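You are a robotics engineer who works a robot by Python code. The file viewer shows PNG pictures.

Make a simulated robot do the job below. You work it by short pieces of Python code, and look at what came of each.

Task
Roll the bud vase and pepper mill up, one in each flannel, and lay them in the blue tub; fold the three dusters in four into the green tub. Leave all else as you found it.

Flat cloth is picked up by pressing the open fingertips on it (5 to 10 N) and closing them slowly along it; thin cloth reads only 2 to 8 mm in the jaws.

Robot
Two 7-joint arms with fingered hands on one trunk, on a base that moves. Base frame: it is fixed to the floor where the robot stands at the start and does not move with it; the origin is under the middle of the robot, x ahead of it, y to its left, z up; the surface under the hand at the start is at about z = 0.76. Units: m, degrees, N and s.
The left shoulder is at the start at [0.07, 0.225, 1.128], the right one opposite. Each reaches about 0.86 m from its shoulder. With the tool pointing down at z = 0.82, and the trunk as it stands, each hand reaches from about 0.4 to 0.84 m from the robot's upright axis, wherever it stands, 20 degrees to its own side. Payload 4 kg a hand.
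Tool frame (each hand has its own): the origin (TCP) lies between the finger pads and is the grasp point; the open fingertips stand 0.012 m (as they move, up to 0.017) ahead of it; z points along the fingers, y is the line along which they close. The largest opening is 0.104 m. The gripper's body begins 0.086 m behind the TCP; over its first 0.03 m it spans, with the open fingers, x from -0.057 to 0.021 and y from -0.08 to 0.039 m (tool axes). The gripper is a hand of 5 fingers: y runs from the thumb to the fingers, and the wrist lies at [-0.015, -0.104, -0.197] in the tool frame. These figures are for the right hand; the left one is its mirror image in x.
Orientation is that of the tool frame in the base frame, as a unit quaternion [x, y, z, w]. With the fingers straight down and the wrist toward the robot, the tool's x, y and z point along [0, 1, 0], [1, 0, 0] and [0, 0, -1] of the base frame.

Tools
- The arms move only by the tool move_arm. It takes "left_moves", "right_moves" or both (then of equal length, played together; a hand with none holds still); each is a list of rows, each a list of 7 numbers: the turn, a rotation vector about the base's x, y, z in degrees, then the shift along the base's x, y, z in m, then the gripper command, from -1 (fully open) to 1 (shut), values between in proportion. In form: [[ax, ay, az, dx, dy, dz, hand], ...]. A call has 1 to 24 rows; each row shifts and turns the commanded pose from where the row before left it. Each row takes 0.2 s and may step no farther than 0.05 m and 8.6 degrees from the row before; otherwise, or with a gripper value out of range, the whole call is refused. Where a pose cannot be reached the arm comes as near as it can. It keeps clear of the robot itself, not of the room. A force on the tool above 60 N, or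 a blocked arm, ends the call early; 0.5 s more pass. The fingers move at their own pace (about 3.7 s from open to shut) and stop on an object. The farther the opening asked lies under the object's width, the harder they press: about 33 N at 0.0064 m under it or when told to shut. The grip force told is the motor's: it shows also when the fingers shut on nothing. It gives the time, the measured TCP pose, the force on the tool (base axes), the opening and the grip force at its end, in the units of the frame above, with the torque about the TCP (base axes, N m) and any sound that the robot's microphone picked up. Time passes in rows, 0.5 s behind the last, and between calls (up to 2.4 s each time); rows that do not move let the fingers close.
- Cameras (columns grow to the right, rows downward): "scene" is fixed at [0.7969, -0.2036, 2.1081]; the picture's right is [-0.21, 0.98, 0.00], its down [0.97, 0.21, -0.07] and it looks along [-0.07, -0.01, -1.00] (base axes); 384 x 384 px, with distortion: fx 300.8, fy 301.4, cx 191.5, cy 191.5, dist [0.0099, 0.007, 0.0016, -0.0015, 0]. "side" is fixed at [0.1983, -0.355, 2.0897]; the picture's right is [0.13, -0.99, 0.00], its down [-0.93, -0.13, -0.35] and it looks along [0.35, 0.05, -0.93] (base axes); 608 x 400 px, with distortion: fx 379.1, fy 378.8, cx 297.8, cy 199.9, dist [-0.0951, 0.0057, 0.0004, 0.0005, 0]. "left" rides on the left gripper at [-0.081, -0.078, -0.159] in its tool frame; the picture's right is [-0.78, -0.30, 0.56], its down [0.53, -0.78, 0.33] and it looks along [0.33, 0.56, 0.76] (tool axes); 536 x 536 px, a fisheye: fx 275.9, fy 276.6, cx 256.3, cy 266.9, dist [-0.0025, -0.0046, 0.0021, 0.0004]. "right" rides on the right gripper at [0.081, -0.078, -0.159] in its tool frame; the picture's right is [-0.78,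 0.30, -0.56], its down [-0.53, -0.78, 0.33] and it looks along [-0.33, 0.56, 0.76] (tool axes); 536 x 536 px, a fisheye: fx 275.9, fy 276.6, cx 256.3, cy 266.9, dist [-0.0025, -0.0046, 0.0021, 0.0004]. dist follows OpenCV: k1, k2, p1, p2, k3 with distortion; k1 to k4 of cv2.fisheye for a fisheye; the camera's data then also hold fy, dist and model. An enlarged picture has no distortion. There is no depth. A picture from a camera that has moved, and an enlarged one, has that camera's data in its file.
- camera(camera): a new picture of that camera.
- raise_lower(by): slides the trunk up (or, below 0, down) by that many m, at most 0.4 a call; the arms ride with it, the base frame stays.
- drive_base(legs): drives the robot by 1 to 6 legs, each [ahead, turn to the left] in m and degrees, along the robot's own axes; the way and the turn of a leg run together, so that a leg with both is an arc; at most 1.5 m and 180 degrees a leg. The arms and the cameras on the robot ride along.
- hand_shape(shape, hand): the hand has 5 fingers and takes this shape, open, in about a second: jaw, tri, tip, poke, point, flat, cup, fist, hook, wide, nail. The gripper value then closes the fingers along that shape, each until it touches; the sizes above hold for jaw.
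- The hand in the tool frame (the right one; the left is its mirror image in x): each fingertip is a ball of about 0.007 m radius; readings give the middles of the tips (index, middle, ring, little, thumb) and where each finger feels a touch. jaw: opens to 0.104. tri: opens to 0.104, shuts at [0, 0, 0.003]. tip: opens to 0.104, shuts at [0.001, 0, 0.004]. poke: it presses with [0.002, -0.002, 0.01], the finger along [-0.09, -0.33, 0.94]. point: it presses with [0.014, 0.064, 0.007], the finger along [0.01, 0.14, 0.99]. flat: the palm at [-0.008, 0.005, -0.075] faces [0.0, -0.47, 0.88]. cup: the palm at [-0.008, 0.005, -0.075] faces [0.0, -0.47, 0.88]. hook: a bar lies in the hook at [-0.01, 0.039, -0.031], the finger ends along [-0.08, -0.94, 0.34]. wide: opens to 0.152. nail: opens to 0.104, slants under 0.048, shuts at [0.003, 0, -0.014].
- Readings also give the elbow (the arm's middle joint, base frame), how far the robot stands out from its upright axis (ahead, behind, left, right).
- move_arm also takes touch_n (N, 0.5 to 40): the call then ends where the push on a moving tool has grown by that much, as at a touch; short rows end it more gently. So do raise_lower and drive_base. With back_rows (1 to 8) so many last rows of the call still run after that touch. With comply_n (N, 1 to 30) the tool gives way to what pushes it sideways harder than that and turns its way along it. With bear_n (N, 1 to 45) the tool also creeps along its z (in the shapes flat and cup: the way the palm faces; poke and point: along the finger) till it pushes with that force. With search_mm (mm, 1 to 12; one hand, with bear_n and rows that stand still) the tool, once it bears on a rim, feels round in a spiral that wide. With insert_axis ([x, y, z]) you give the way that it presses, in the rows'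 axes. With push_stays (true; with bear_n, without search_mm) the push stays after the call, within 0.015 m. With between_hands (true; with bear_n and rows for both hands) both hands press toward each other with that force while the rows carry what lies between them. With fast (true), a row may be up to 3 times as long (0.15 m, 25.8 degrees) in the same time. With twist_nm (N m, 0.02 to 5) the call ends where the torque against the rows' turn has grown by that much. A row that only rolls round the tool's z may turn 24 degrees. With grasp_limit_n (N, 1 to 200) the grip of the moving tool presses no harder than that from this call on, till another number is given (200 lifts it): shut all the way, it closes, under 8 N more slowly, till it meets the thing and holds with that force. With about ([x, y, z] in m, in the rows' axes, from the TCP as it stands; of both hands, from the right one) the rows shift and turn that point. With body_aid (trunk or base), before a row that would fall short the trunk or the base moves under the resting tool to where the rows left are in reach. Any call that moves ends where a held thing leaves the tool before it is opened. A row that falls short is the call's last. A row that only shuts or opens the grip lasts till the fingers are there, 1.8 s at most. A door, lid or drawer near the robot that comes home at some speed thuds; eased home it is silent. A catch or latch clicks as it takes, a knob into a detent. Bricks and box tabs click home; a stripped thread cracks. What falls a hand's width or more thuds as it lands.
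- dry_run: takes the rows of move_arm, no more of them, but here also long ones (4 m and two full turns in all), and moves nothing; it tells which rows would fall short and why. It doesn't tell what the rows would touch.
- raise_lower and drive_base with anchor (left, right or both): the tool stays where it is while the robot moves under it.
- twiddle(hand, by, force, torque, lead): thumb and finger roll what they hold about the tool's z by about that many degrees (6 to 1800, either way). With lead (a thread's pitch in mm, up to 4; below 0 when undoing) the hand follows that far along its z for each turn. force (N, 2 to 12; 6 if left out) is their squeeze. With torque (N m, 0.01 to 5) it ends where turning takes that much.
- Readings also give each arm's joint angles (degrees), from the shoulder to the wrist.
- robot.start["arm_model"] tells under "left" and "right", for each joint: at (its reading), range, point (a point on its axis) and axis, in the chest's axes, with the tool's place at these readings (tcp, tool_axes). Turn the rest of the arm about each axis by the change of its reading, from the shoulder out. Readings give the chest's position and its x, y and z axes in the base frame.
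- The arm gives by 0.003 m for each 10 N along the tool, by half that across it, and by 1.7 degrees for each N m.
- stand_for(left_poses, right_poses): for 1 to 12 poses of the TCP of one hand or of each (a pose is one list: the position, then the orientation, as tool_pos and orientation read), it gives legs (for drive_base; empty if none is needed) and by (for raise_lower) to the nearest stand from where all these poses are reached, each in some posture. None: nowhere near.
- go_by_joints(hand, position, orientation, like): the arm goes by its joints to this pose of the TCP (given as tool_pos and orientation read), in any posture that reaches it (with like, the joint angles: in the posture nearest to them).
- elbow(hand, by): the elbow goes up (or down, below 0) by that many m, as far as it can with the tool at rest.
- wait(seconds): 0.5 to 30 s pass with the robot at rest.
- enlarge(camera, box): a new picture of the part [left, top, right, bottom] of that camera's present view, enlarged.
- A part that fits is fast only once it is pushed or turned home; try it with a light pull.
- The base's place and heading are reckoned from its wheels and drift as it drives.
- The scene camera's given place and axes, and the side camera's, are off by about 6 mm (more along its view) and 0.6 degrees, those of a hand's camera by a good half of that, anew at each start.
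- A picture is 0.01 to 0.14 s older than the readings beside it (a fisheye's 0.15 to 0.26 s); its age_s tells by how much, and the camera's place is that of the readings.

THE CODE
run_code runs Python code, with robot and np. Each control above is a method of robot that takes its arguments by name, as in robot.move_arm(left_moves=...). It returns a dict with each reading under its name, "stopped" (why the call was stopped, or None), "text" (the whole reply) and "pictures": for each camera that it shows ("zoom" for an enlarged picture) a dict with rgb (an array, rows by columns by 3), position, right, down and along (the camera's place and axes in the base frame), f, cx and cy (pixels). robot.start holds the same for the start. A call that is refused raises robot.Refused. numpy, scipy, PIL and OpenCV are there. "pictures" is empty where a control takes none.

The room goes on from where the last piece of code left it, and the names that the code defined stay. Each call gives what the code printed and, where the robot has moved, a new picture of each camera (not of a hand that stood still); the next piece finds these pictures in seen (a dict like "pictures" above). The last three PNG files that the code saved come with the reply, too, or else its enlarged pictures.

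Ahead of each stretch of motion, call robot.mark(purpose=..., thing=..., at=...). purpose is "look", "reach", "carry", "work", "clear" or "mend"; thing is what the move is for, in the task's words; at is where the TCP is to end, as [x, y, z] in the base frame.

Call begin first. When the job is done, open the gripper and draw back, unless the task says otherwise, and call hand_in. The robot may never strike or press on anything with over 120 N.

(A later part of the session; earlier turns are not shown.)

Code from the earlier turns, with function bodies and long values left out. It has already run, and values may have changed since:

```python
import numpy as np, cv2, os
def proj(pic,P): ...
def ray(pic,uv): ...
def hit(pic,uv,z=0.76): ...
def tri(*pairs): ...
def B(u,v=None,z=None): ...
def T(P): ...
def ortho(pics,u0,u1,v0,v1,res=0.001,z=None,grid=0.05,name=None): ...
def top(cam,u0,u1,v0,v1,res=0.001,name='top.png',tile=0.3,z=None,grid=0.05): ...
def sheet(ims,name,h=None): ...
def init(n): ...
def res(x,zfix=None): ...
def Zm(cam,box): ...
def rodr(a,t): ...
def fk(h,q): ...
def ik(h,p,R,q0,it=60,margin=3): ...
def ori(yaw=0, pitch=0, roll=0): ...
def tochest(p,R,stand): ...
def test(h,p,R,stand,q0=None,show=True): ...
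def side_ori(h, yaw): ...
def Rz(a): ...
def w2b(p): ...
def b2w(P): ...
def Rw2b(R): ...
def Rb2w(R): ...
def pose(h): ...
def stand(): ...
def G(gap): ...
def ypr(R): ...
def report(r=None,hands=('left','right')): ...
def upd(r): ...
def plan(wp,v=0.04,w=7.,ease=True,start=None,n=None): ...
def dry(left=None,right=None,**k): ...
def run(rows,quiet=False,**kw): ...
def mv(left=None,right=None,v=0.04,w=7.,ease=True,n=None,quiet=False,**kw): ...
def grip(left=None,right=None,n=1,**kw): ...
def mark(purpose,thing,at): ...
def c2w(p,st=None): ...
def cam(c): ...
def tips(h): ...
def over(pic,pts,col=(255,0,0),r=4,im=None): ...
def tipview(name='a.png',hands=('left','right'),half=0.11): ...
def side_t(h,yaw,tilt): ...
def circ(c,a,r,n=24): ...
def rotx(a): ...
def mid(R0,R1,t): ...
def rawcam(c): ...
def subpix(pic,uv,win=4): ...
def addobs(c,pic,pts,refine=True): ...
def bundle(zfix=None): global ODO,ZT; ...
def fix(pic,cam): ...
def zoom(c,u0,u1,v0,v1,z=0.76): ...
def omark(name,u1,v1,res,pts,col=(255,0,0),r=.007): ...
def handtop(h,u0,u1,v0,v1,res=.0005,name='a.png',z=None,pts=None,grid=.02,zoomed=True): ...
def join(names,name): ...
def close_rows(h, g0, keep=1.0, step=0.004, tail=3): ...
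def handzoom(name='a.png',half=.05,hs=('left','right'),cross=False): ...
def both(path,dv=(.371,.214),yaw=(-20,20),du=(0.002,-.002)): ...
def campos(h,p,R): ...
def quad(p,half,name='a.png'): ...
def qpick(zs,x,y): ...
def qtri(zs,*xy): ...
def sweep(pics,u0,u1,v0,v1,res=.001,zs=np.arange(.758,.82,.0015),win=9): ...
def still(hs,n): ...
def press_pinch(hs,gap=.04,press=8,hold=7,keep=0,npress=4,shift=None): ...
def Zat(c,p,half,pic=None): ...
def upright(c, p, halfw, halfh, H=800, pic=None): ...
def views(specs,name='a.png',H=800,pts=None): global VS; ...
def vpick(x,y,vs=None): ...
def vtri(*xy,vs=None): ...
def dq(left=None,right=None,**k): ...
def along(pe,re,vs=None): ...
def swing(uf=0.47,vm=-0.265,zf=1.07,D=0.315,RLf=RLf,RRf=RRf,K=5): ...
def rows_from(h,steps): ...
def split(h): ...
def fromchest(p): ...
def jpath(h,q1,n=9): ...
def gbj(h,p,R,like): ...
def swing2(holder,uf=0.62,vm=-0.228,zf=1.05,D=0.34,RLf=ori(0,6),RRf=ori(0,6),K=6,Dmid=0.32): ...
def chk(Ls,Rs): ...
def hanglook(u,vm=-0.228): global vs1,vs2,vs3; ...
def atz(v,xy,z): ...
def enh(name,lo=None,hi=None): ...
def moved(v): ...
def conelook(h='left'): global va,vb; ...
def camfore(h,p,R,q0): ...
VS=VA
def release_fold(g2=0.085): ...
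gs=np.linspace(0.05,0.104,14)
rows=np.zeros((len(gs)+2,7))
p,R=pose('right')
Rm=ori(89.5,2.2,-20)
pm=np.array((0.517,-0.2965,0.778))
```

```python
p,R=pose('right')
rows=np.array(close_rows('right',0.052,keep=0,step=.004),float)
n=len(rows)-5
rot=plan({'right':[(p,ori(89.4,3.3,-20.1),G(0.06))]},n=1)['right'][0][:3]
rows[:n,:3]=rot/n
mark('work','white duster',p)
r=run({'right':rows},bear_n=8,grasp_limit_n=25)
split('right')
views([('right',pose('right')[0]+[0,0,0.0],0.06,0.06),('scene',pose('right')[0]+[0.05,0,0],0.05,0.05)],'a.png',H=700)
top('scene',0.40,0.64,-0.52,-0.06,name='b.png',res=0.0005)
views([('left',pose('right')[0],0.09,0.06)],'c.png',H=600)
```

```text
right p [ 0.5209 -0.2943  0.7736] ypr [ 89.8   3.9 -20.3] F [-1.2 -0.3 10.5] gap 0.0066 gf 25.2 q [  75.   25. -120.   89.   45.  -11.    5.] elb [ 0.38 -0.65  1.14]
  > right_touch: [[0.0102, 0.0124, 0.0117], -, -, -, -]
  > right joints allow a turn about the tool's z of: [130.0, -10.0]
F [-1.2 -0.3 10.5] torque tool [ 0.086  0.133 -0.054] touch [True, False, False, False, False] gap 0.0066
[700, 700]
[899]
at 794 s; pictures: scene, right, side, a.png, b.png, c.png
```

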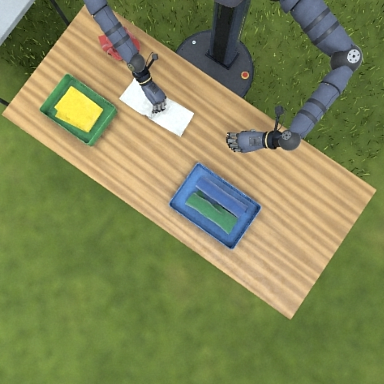

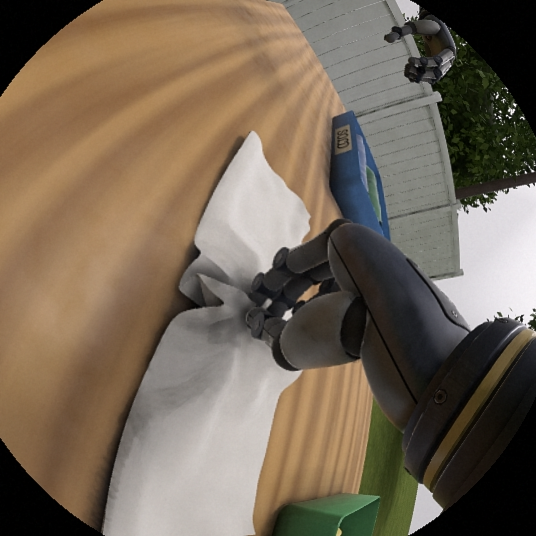

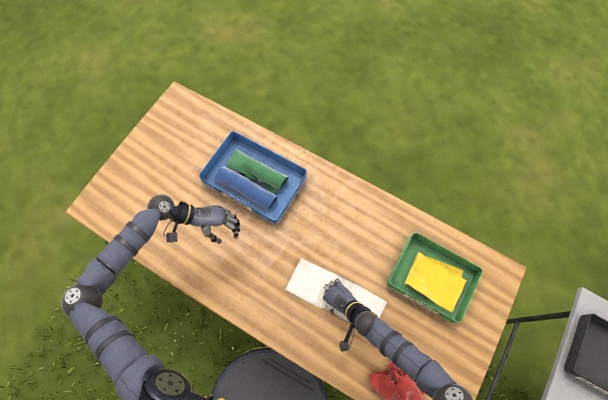

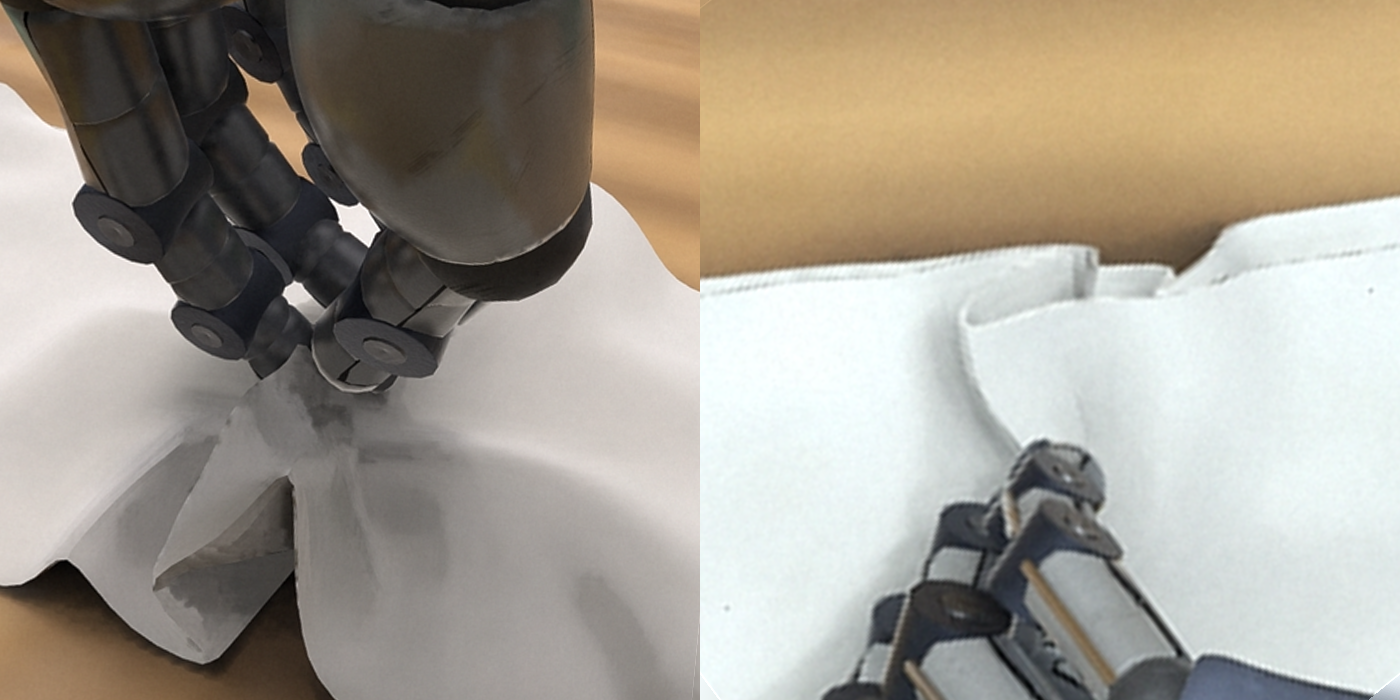

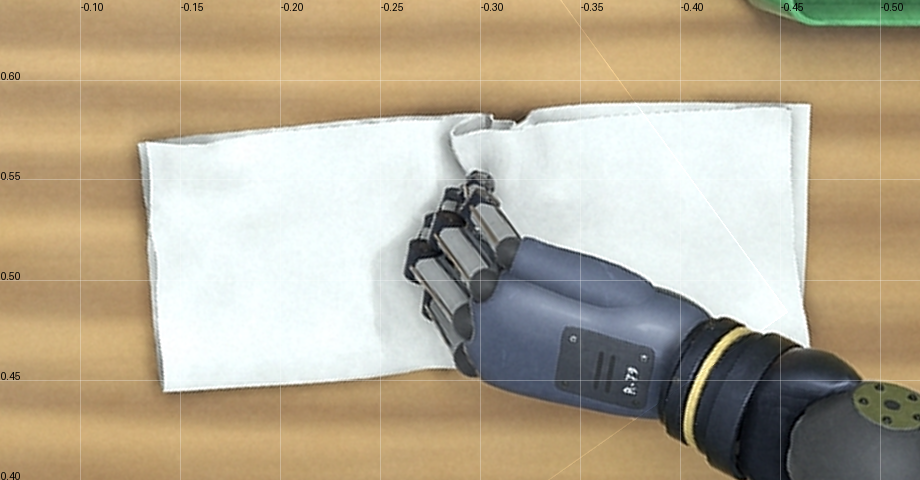

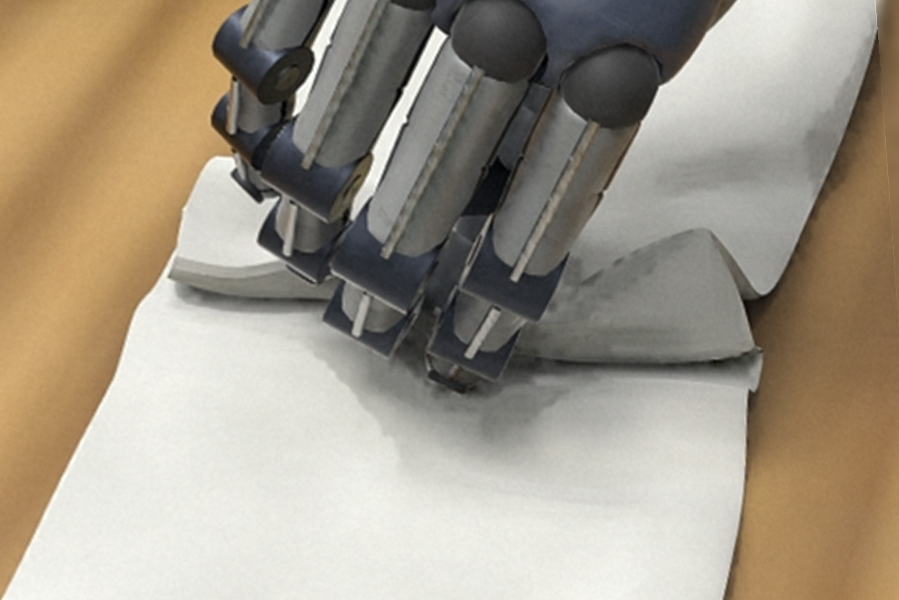

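```python
p,R=pose('right')
mark('work','white duster',p+[0,0,0.045])
rows=[[0,0,0,0,0,0.001,1]]*3+[[0,0,0,0,0,0.003,1]]*2+[[0,0,0,0,0,0.007,1]]*6
r=run({'right':rows},grasp_limit_n=25)
split('right')
views([('right',pose('right')[0]+[0,0,-0.02],0.08,0.08),('scene',pose('right')[0]+[0.04,0,-0.02],0.06,0.06)],'a.png',H=700)
top('scene',0.40,0.64,-0.52,-0.06,name='b.png',res=0.0005)
views([('left',pose('right')[0]+[0,0,-0.02],0.09,0.06)],'c.png',H=600)
```

```text
right p [ 0.5206 -0.2963  0.8195] ypr [ 89.7   3.4 -20.1] F [ 0.4  1.4 -0.3] gap 0.0048 gf 11.3 q [  83.   26. -122.   95.   49.  -14.    6.] elb [ 0.39 -0.66  1.18]
  > right joints allow a turn about the tool's z of: [140.0, -10.0]
F [ 0.4  1.4 -0.3] torque tool [0.24  0.124 0.08 ] touch [True, False, False, False, False] gap 0.0048
[700, 700]
[899]
at 799 s; pictures: scene, right, side, a.png, b.png, c.png
```

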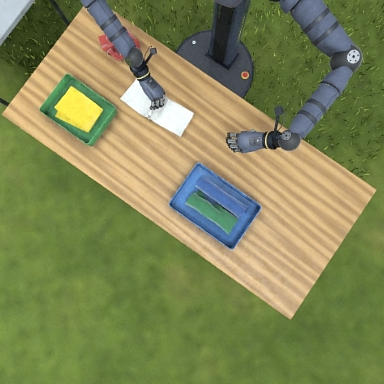

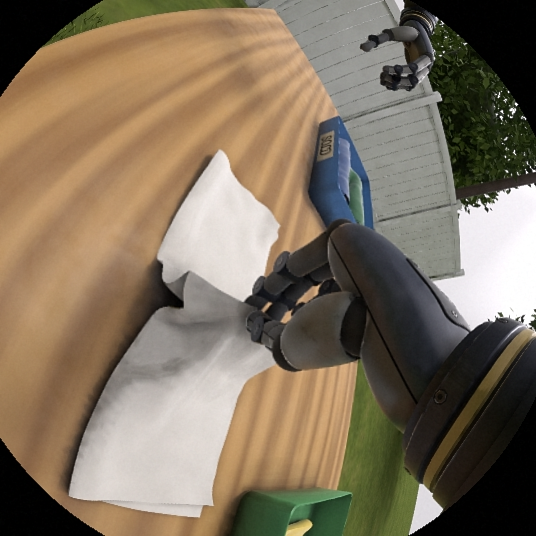

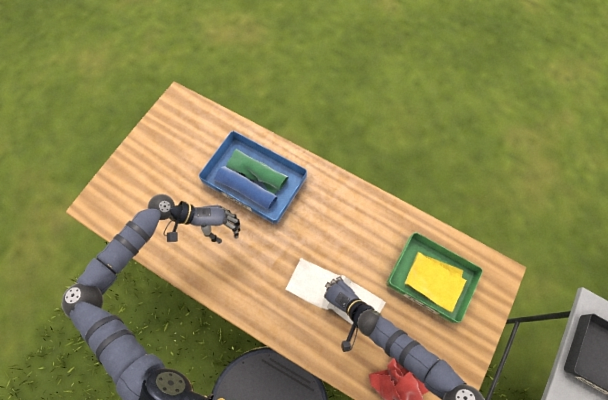

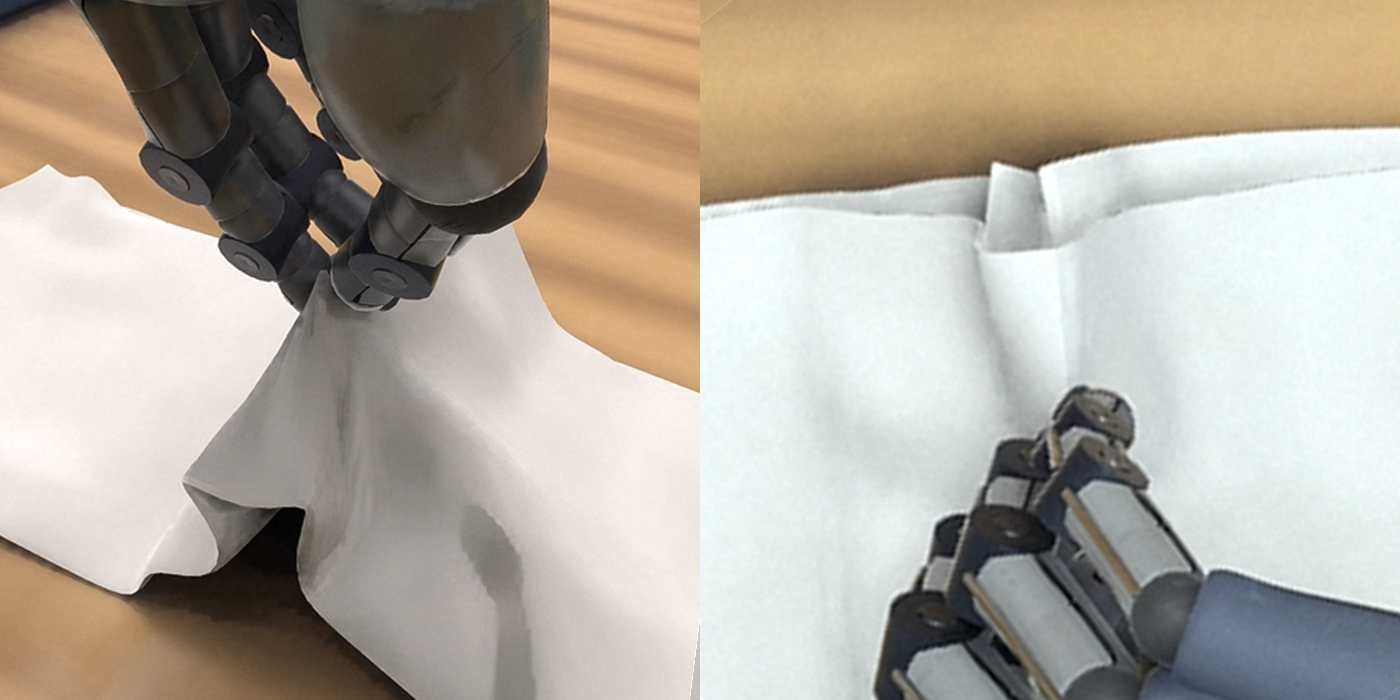

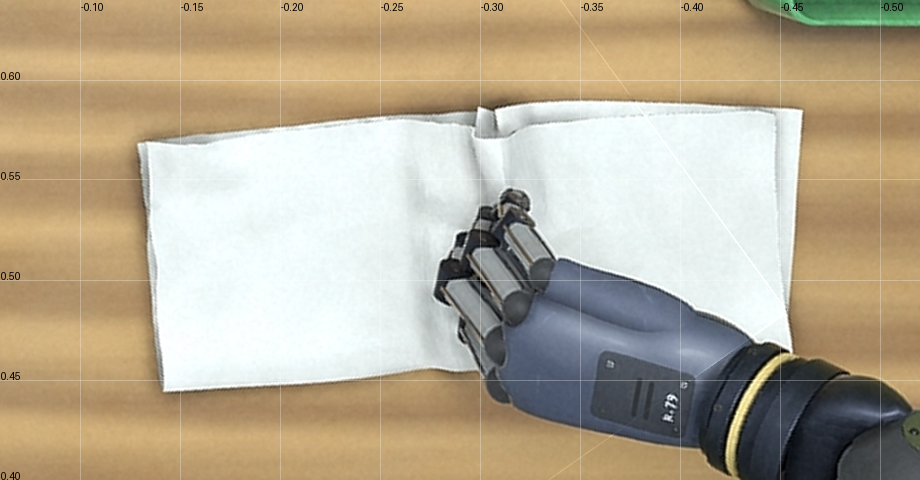

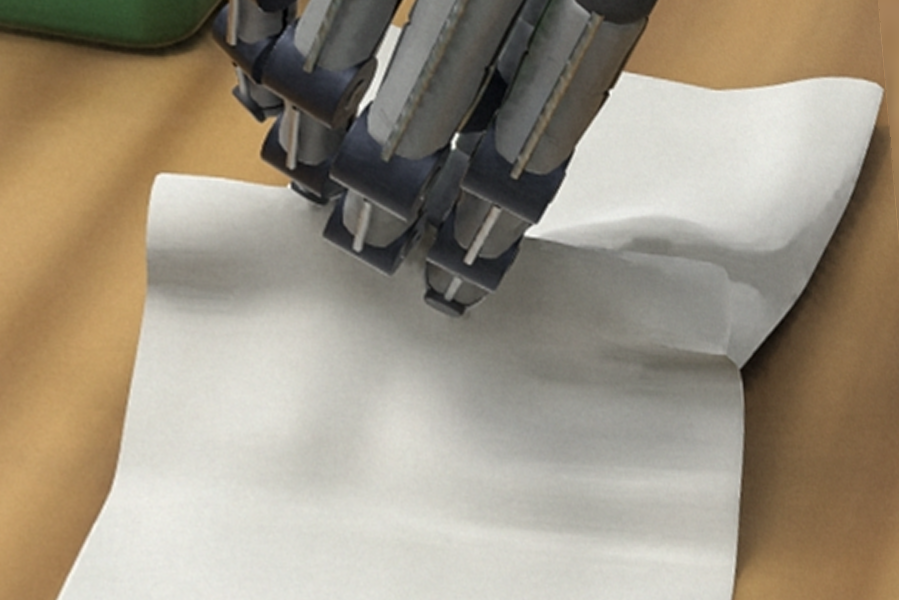

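```python
p,R=pose('right')
pm=np.array((0.519,-0.302,0.781))
mark('reach','white duster',pm)
r=mv(right=[(p+[0,-0.001,-0.004],R,G(0.016)),(p+[0,-0.004,-0.012],R,G(0.030)),(pm+[0,0,0.012],R,G(0.032)),(pm,R,G(0.032))],n=10)
views([('right',pose('right')[0]+[0,0,0.0],0.07,0.07),('scene',pose('right')[0]+[0.04,0,0.0],0.06,0.06)],'a.png',H=700)
```

```text
right p [ 0.5191 -0.301   0.7805] ypr [ 89.8   3.3 -20. ] F [1.  1.4 0.2] gap 0.0319 gf 0.1 q [  77.   26. -121.   91.   46.  -12.    5.] elb [ 0.38 -0.65  1.15]
  > right joints allow a turn about the tool's z of: [130.0, -10.0]
[700, 700]
at 802 s; pictures: scene, right, side, a.png
```

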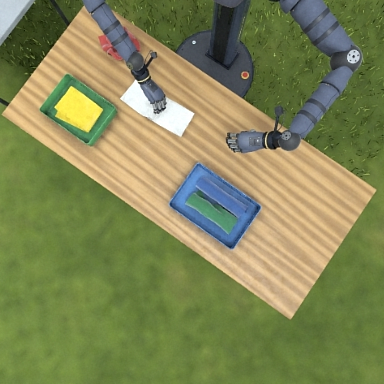

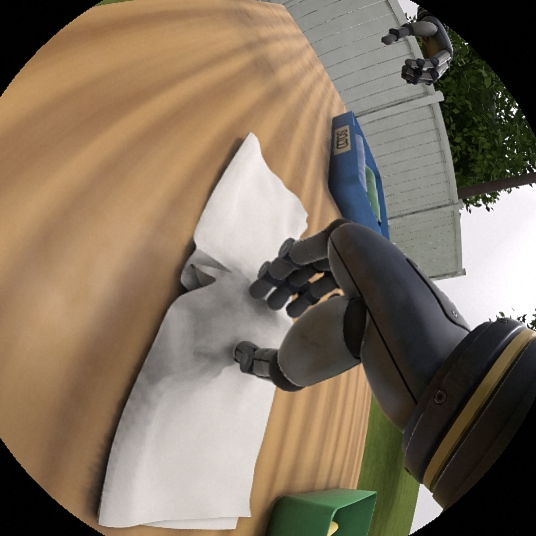

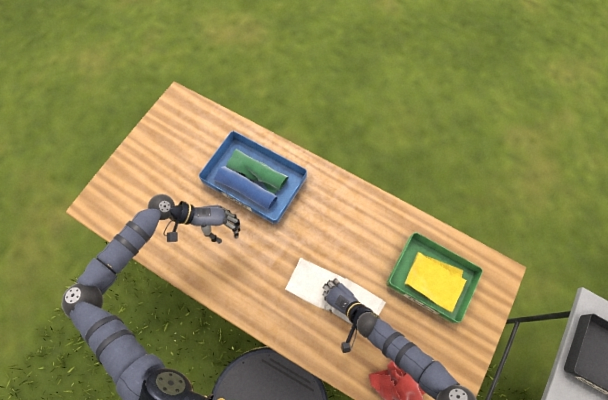

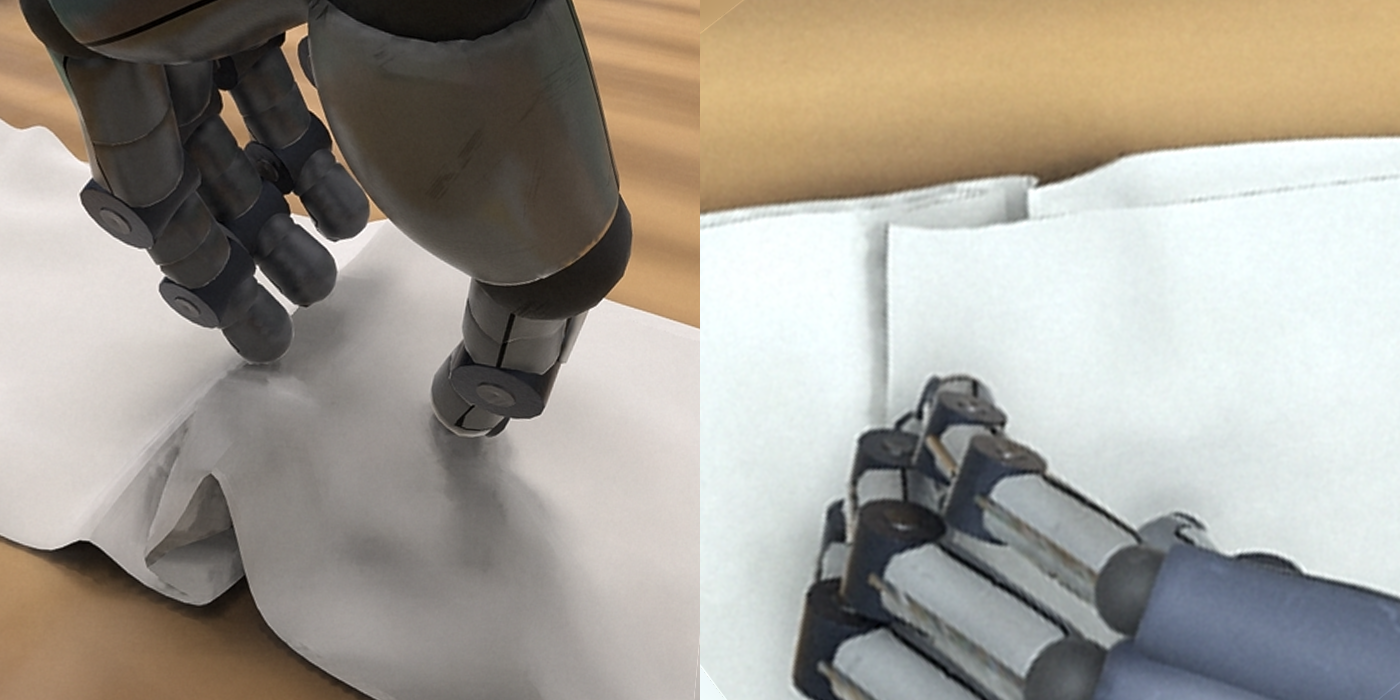

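```python
top('side',0.40,0.64,-0.52,-0.06,name='b.png',res=0.0005); top('scene',0.40,0.64,-0.52,-0.06,name='a.png',res=0.0005)
qL=np.array([31,76,-40,85,133,-62,-50.]); qR=np.array([77,26,-121,91,46,-12,5.])
print(camfore('left',(0.52,-0.368,0.775),ori(-82,2.2,20),qL))
print(camfore('left',(0.52,-0.35,0.87),ori(-86,58,5),qL))
print(camfore('right',(0.52,-0.52,0.90),ori(90,55,0),qR))
print(camfore('right',(0.52,-0.39,0.865),ori(90,70,0),qR))
for p_,o in [((0.735,-0.45,1.19),(90,0,-20)),((0.735,-0.70,0.96),(90,-15,-20)),((0.735,-0.51,0.805),(90,-20,-20))]:
    print(camfore('right',p_,ori(*o),np.array([78,34,-66,80,96,-86,-45.])))
```

```text
(0.106, array([ 42.,  16., -71.,  85.,  42., -44., -27.]), 0.0)
(0.079, array([ 21.,   6., -21.,  68., 110., -67., -99.]), 0.0)
(0.075, array([ 55.,  50., -88.,  57.,   1.,  83.,  56.]), 0.0)
(0.081, array([ 47.,  31., -86.,  47.,  10.,  85.,  47.]), 0.0)
(0.055, array([ 95.,  20., -59.,  39.,  96., -84., -75.]), 0.0)
(0.076, array([  79.,   29.,  -56.,   18.,   86.,  -79., -114.]), 0.0)
(0.091, array([ 65.,  14., -63.,  26.,  78., -58., -95.]), 0.0)
at 802 s; pictures: b.png, a.png
```

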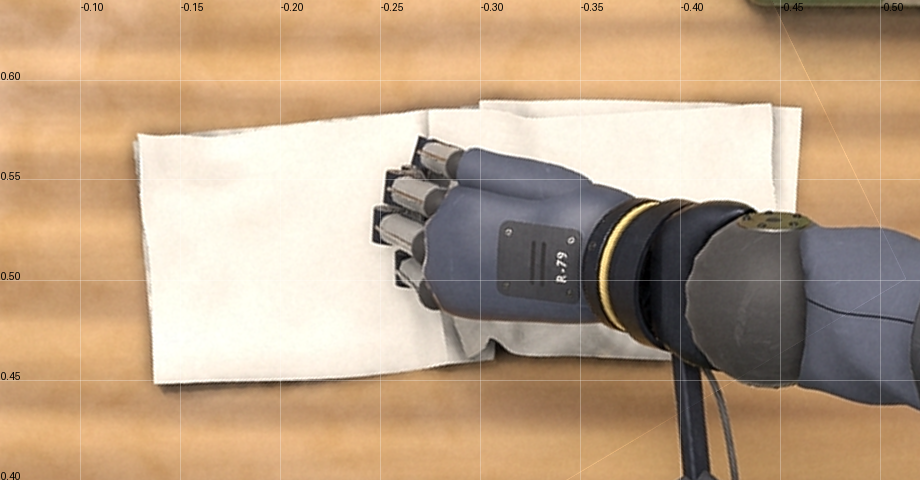

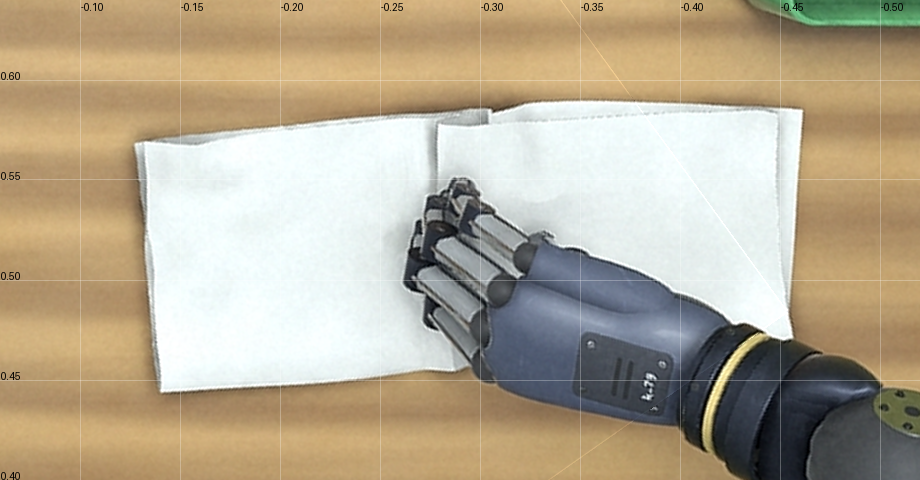

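```python
pR,RR=pose('right'); pL,RL=pose('left')
Rl=ori(-83,2.2,20)
pl=np.array((0.519,-0.3645,0.779))
Rw=[(pR+[0,0,0.04],RR,G(0.032)),(np.array((0.52,-0.42,0.88)),ori(90,20,-14),G(0.032)),(np.array((0.52,-0.53,0.90)),ori(90,42,-6),G(0.032)),(np.array((0.52,-0.555,0.89)),ori(90,50,-4),G(0.032))]
Lw=[(np.array((0.48,0.04,0.95)),mid(RL,Rl,0.15),G(0.045)),(np.array((0.505,-0.13,0.91)),mid(RL,Rl,0.55),G(0.05)),(np.array((0.518,-0.30,0.86)),mid(RL,Rl,0.95),G(0.05)),(pl+[0,0.002,0.035],Rl,G(0.05))]
if dq(Lw+[(pl,Rl,G(0.05))],Rw+[Rw[-1]]):
    mark('reach','white duster',pl)
    r=mv(left=Lw,right=Rw,v=0.035,w=6)
    r=mv(left=[(pl,Rl,G(0.05))],v=0.015,quiet=True)
    r=run({'left':[[0,0,0,0,0,0,G(0.05)]]*6},bear_n=9)
    split('left'); print(tips('left')[[0,4]])
    views([('left',pose('left')[0],0.08,0.08),('right',pose('left')[0],0.09,0.08)],'a.png',H=700)
```

```text
15 rows: every row is in reach
left p [ 0.5186 -0.3631  0.8144] ypr [-83.1   2.   19.5] F [-2.2  1.7 -0.8] gap 0.0480 gf 0.1 q [ 46.  18. -72.  90.  46. -48. -26.] elb [0.3  0.01 1.01]
right p [ 0.5203 -0.5552  0.8909] ypr [89.7 49.7 -3.4] F [-2.5  1.   0.2] gap 0.0319 gf 0.1 q [  72.   52. -122.   58.   20.   82.   43.] elb [ 0.3  -0.77  1.15]
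  > left joints allow a turn about the tool's z of: [170.0, -80.0]
  > right joints allow a turn about the tool's z of: [280.0, -360.0]
left p [ 0.5236 -0.3647  0.7727] ypr [-83.    2.1  20.4] F [-4.5  1.1  5.4] gap 0.0508 gf 0.0 q [ 43.  16. -73.  84.  45. -42. -29.] elb [ 0.29 -0.    1.  ]
  > left_touch: [-, -, -, -, [-0.0025, -0.0369, 0.0102]]
  > left joints allow a turn about the tool's z of: [120.0, -70.0]
F [-4.5  1.1  5.4] torque tool [ 0.154  0.426 -0.438] touch [False, False, False, False, True] gap 0.0508
[[ 0.5228 -0.3971  0.7688]
 [ 0.521  -0.3312  0.7696]]
[700, 787]
at 809 s; pictures: scene, right, left, side, a.png
```

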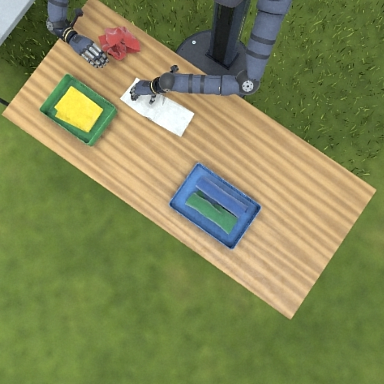

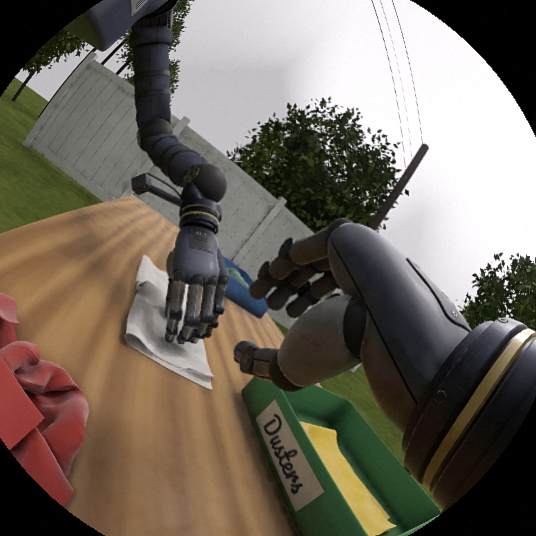

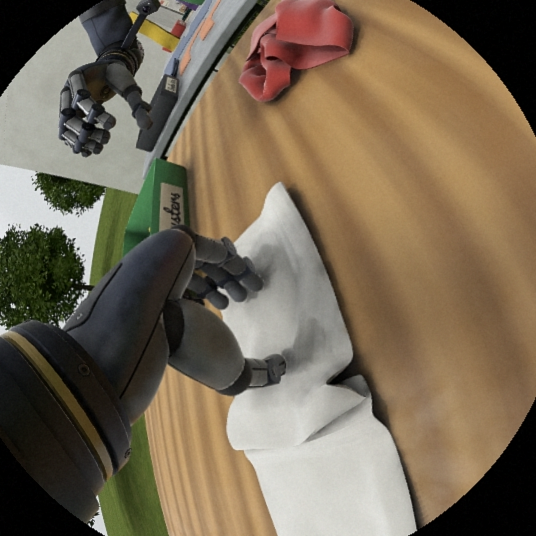

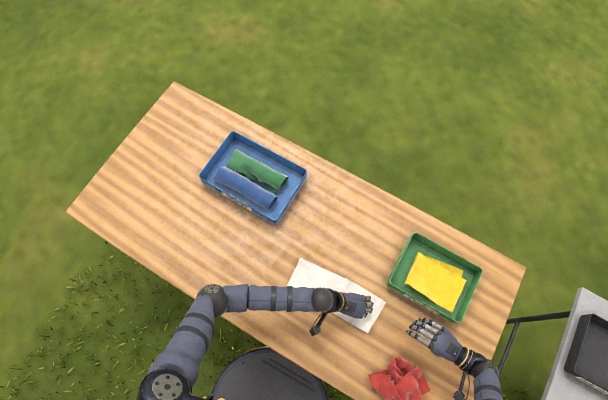

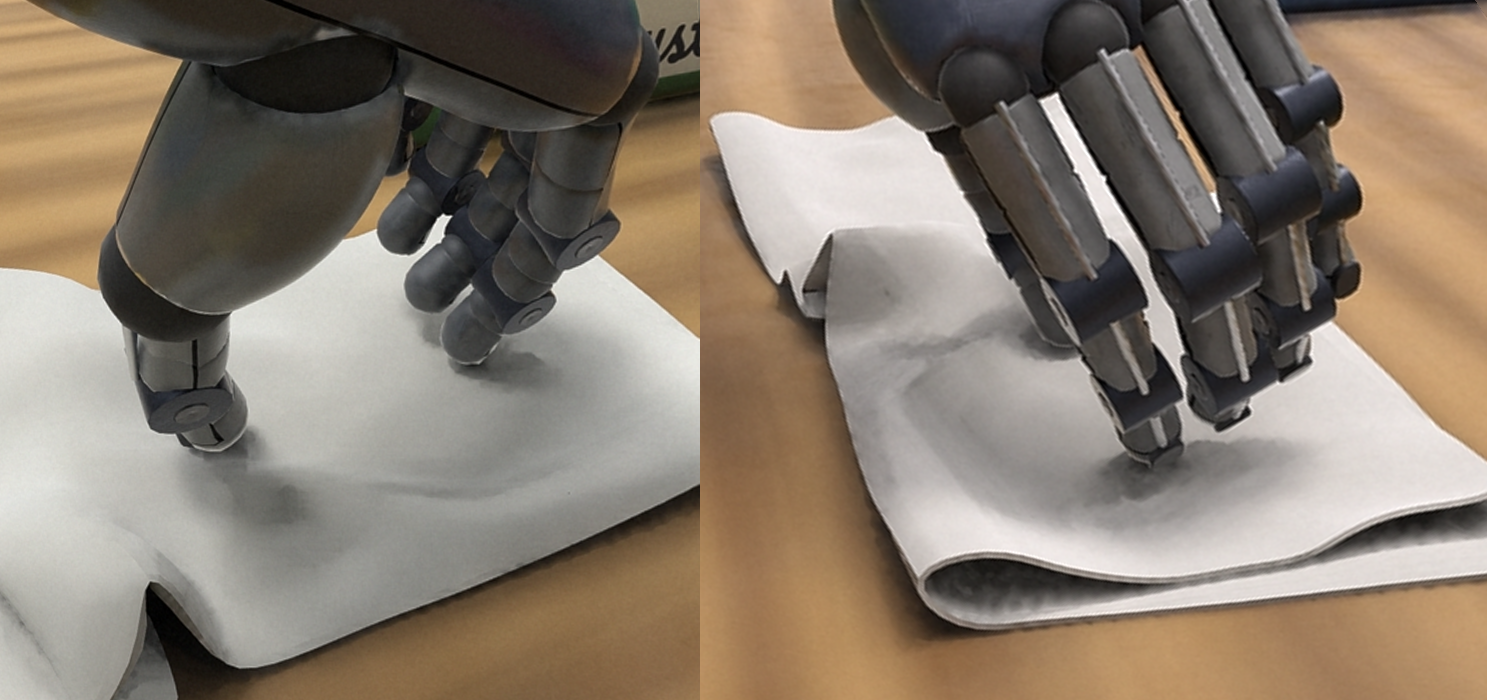

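```python
p,R=pose('left')
rows=np.array(close_rows('left',0.05,keep=0,step=.004),float)
n=len(rows)-5
rot=plan({'left':[(p,ori(-83,3.2,20.4),G(0.05))]},n=1)['left'][0][:3]
rows[:n,:3]=rot/n
rows=np.vstack([[[0,0,0,0,0,0,G(0.05)]]*2,rows])
mark('work','white duster',p)
r=run({'left':rows},bear_n=9.5,grasp_limit_n=25)
split('left')
views([('left',pose('left')[0],0.07,0.07),('right',pose('left')[0],0.09,0.07)],'a.png',H=700)
top('scene',0.40,0.64,-0.52,-0.06,name='b.png',res=0.0005)
```

```text
left p [ 0.5247 -0.3663  0.7724] ypr [-83.1   4.   20.2] F [-2.2 -1.4 10.2] gap 0.0095 gf 24.9 q [ 43.  17. -73.  83.  46. -40. -30.] elb [0.29 0.   1.  ]
  > left_touch: [[-0.0094, 0.0143, 0.012], -, -, -, -]
  > left joints allow a turn about the tool's z of: [120.0, -70.0]
F [-2.2 -1.4 10.2] torque tool [ 0.179  0.077 -0.291] touch [True, False, False, False, False] gap 0.0095
[700, 899]
at 813 s; pictures: scene, left, side, a.png, b.png
```

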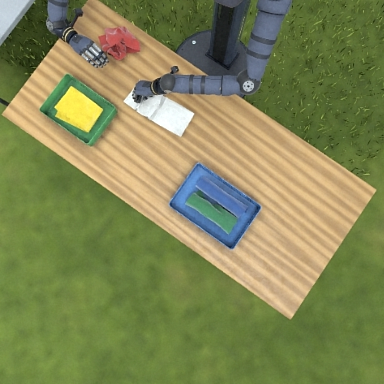

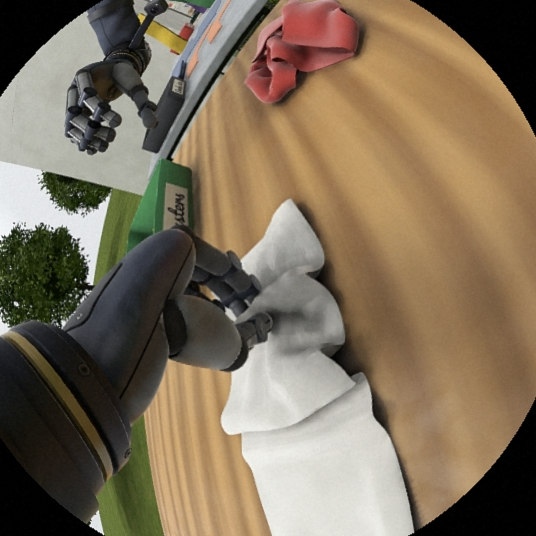

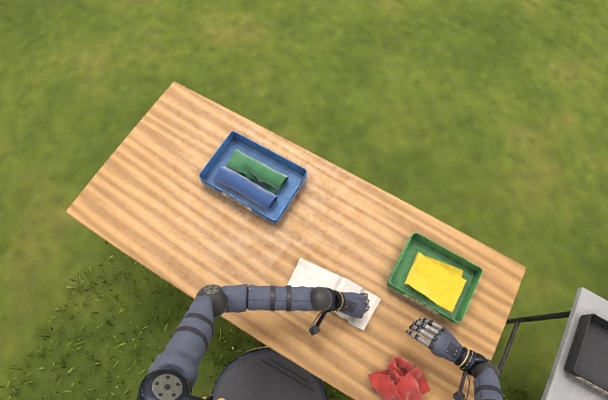

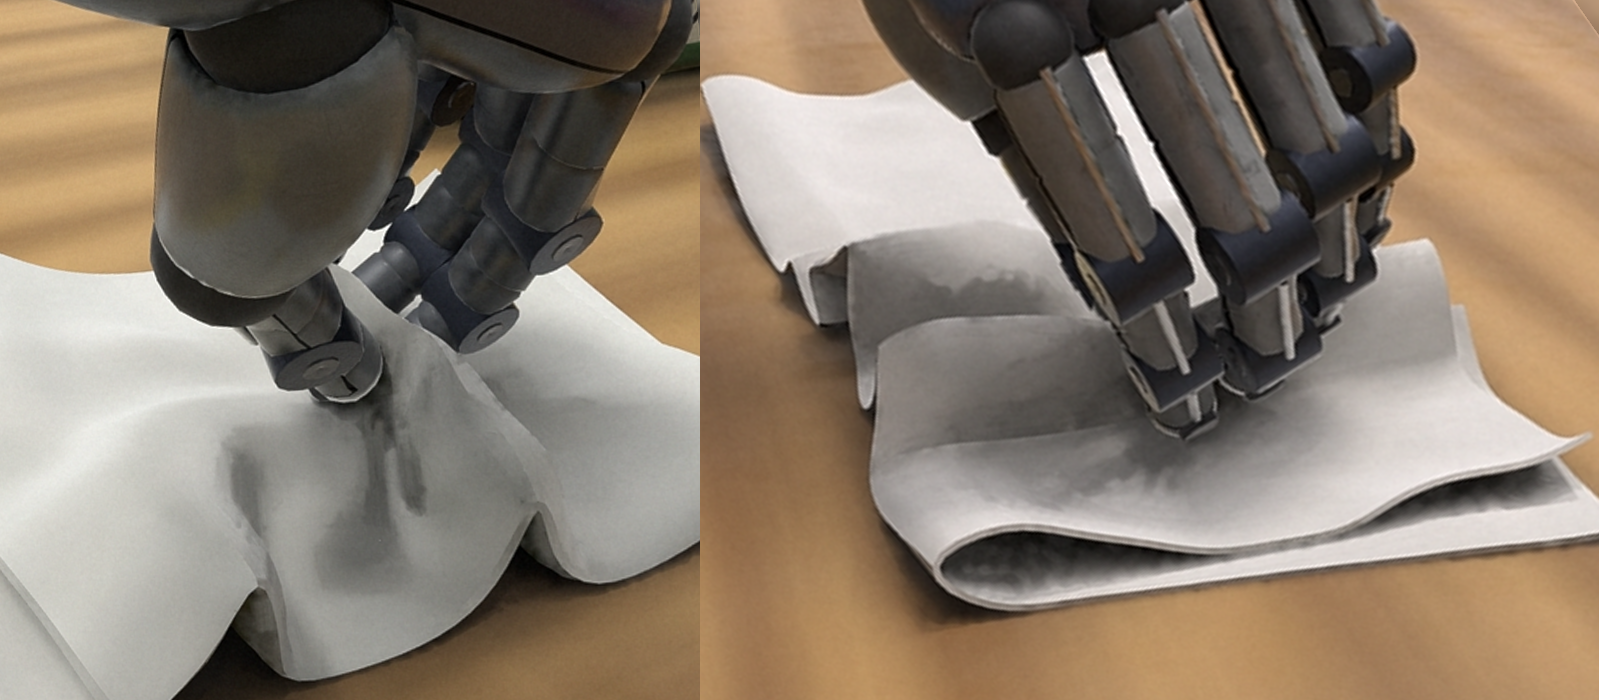

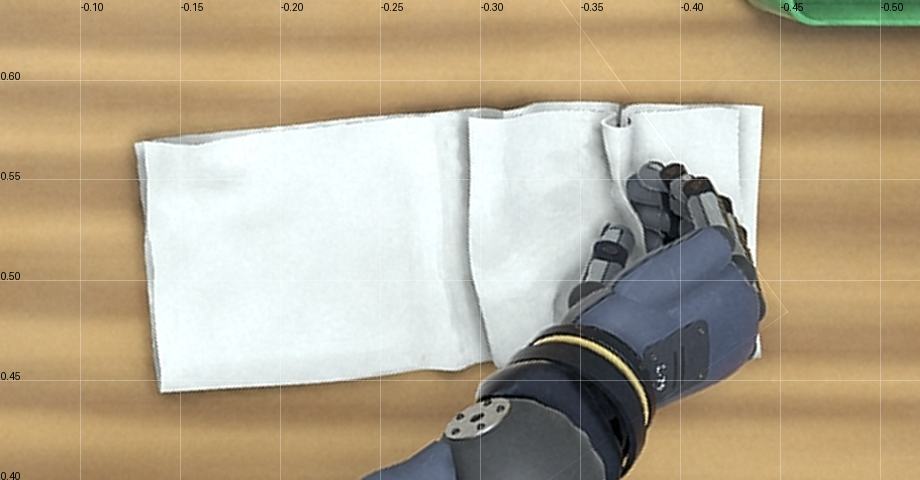

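```python
p,R=pose('left')
Lw=[(p+[0,0,0.012],ori(-83,5,20),1),(p+[0,-0.002,0.04],ori(-85,28,20),1),(np.array((0.522,-0.372,0.853)),ori(-87,64,20),1)]
print(camfore('left',Lw[-1][0],Lw[-1][1],np.array([43,17,-73,83,46,-40,-30.])))
if dq(Lw,None):
    mark('work','white duster',Lw[-1][0])
    r=run({'left':[[0,0,0,0,0,0.001,1]]*2},quiet=True)
    r=mv(left=Lw,v=0.012,w=6)
    c=pose('left')[0]+[0,-0.03,-0.03]
    views([('right',c,0.09,0.07),('left',c,0.08,0.08)],'a.png',H=700); VA=list(VS)
    views([('side',c,0.09,0.09),('scene',c,0.09,0.09)],'b.png',H=700); VB=list(VS)
```

```text
(0.092, array([  13.,   -1.,  -15.,   68.,  112.,  -61., -116.]), 0.0)
11 rows: every row is in reach
left p [ 0.5216 -0.3705  0.8478] ypr [-86.6  63.4  19.9] F [-4.2  1.4 -2.6] gap 0.0059 gf 10.8 q [  18.   10.  -34.   68.  134.  -50. -125.] elb [ 0.18 -0.03  0.92]
  > left joints allow a turn about the tool's z of: [120.0, -110.0]
[900, 700]
[700, 700]
at 818 s; pictures: scene, left, side, a.png, b.png
```

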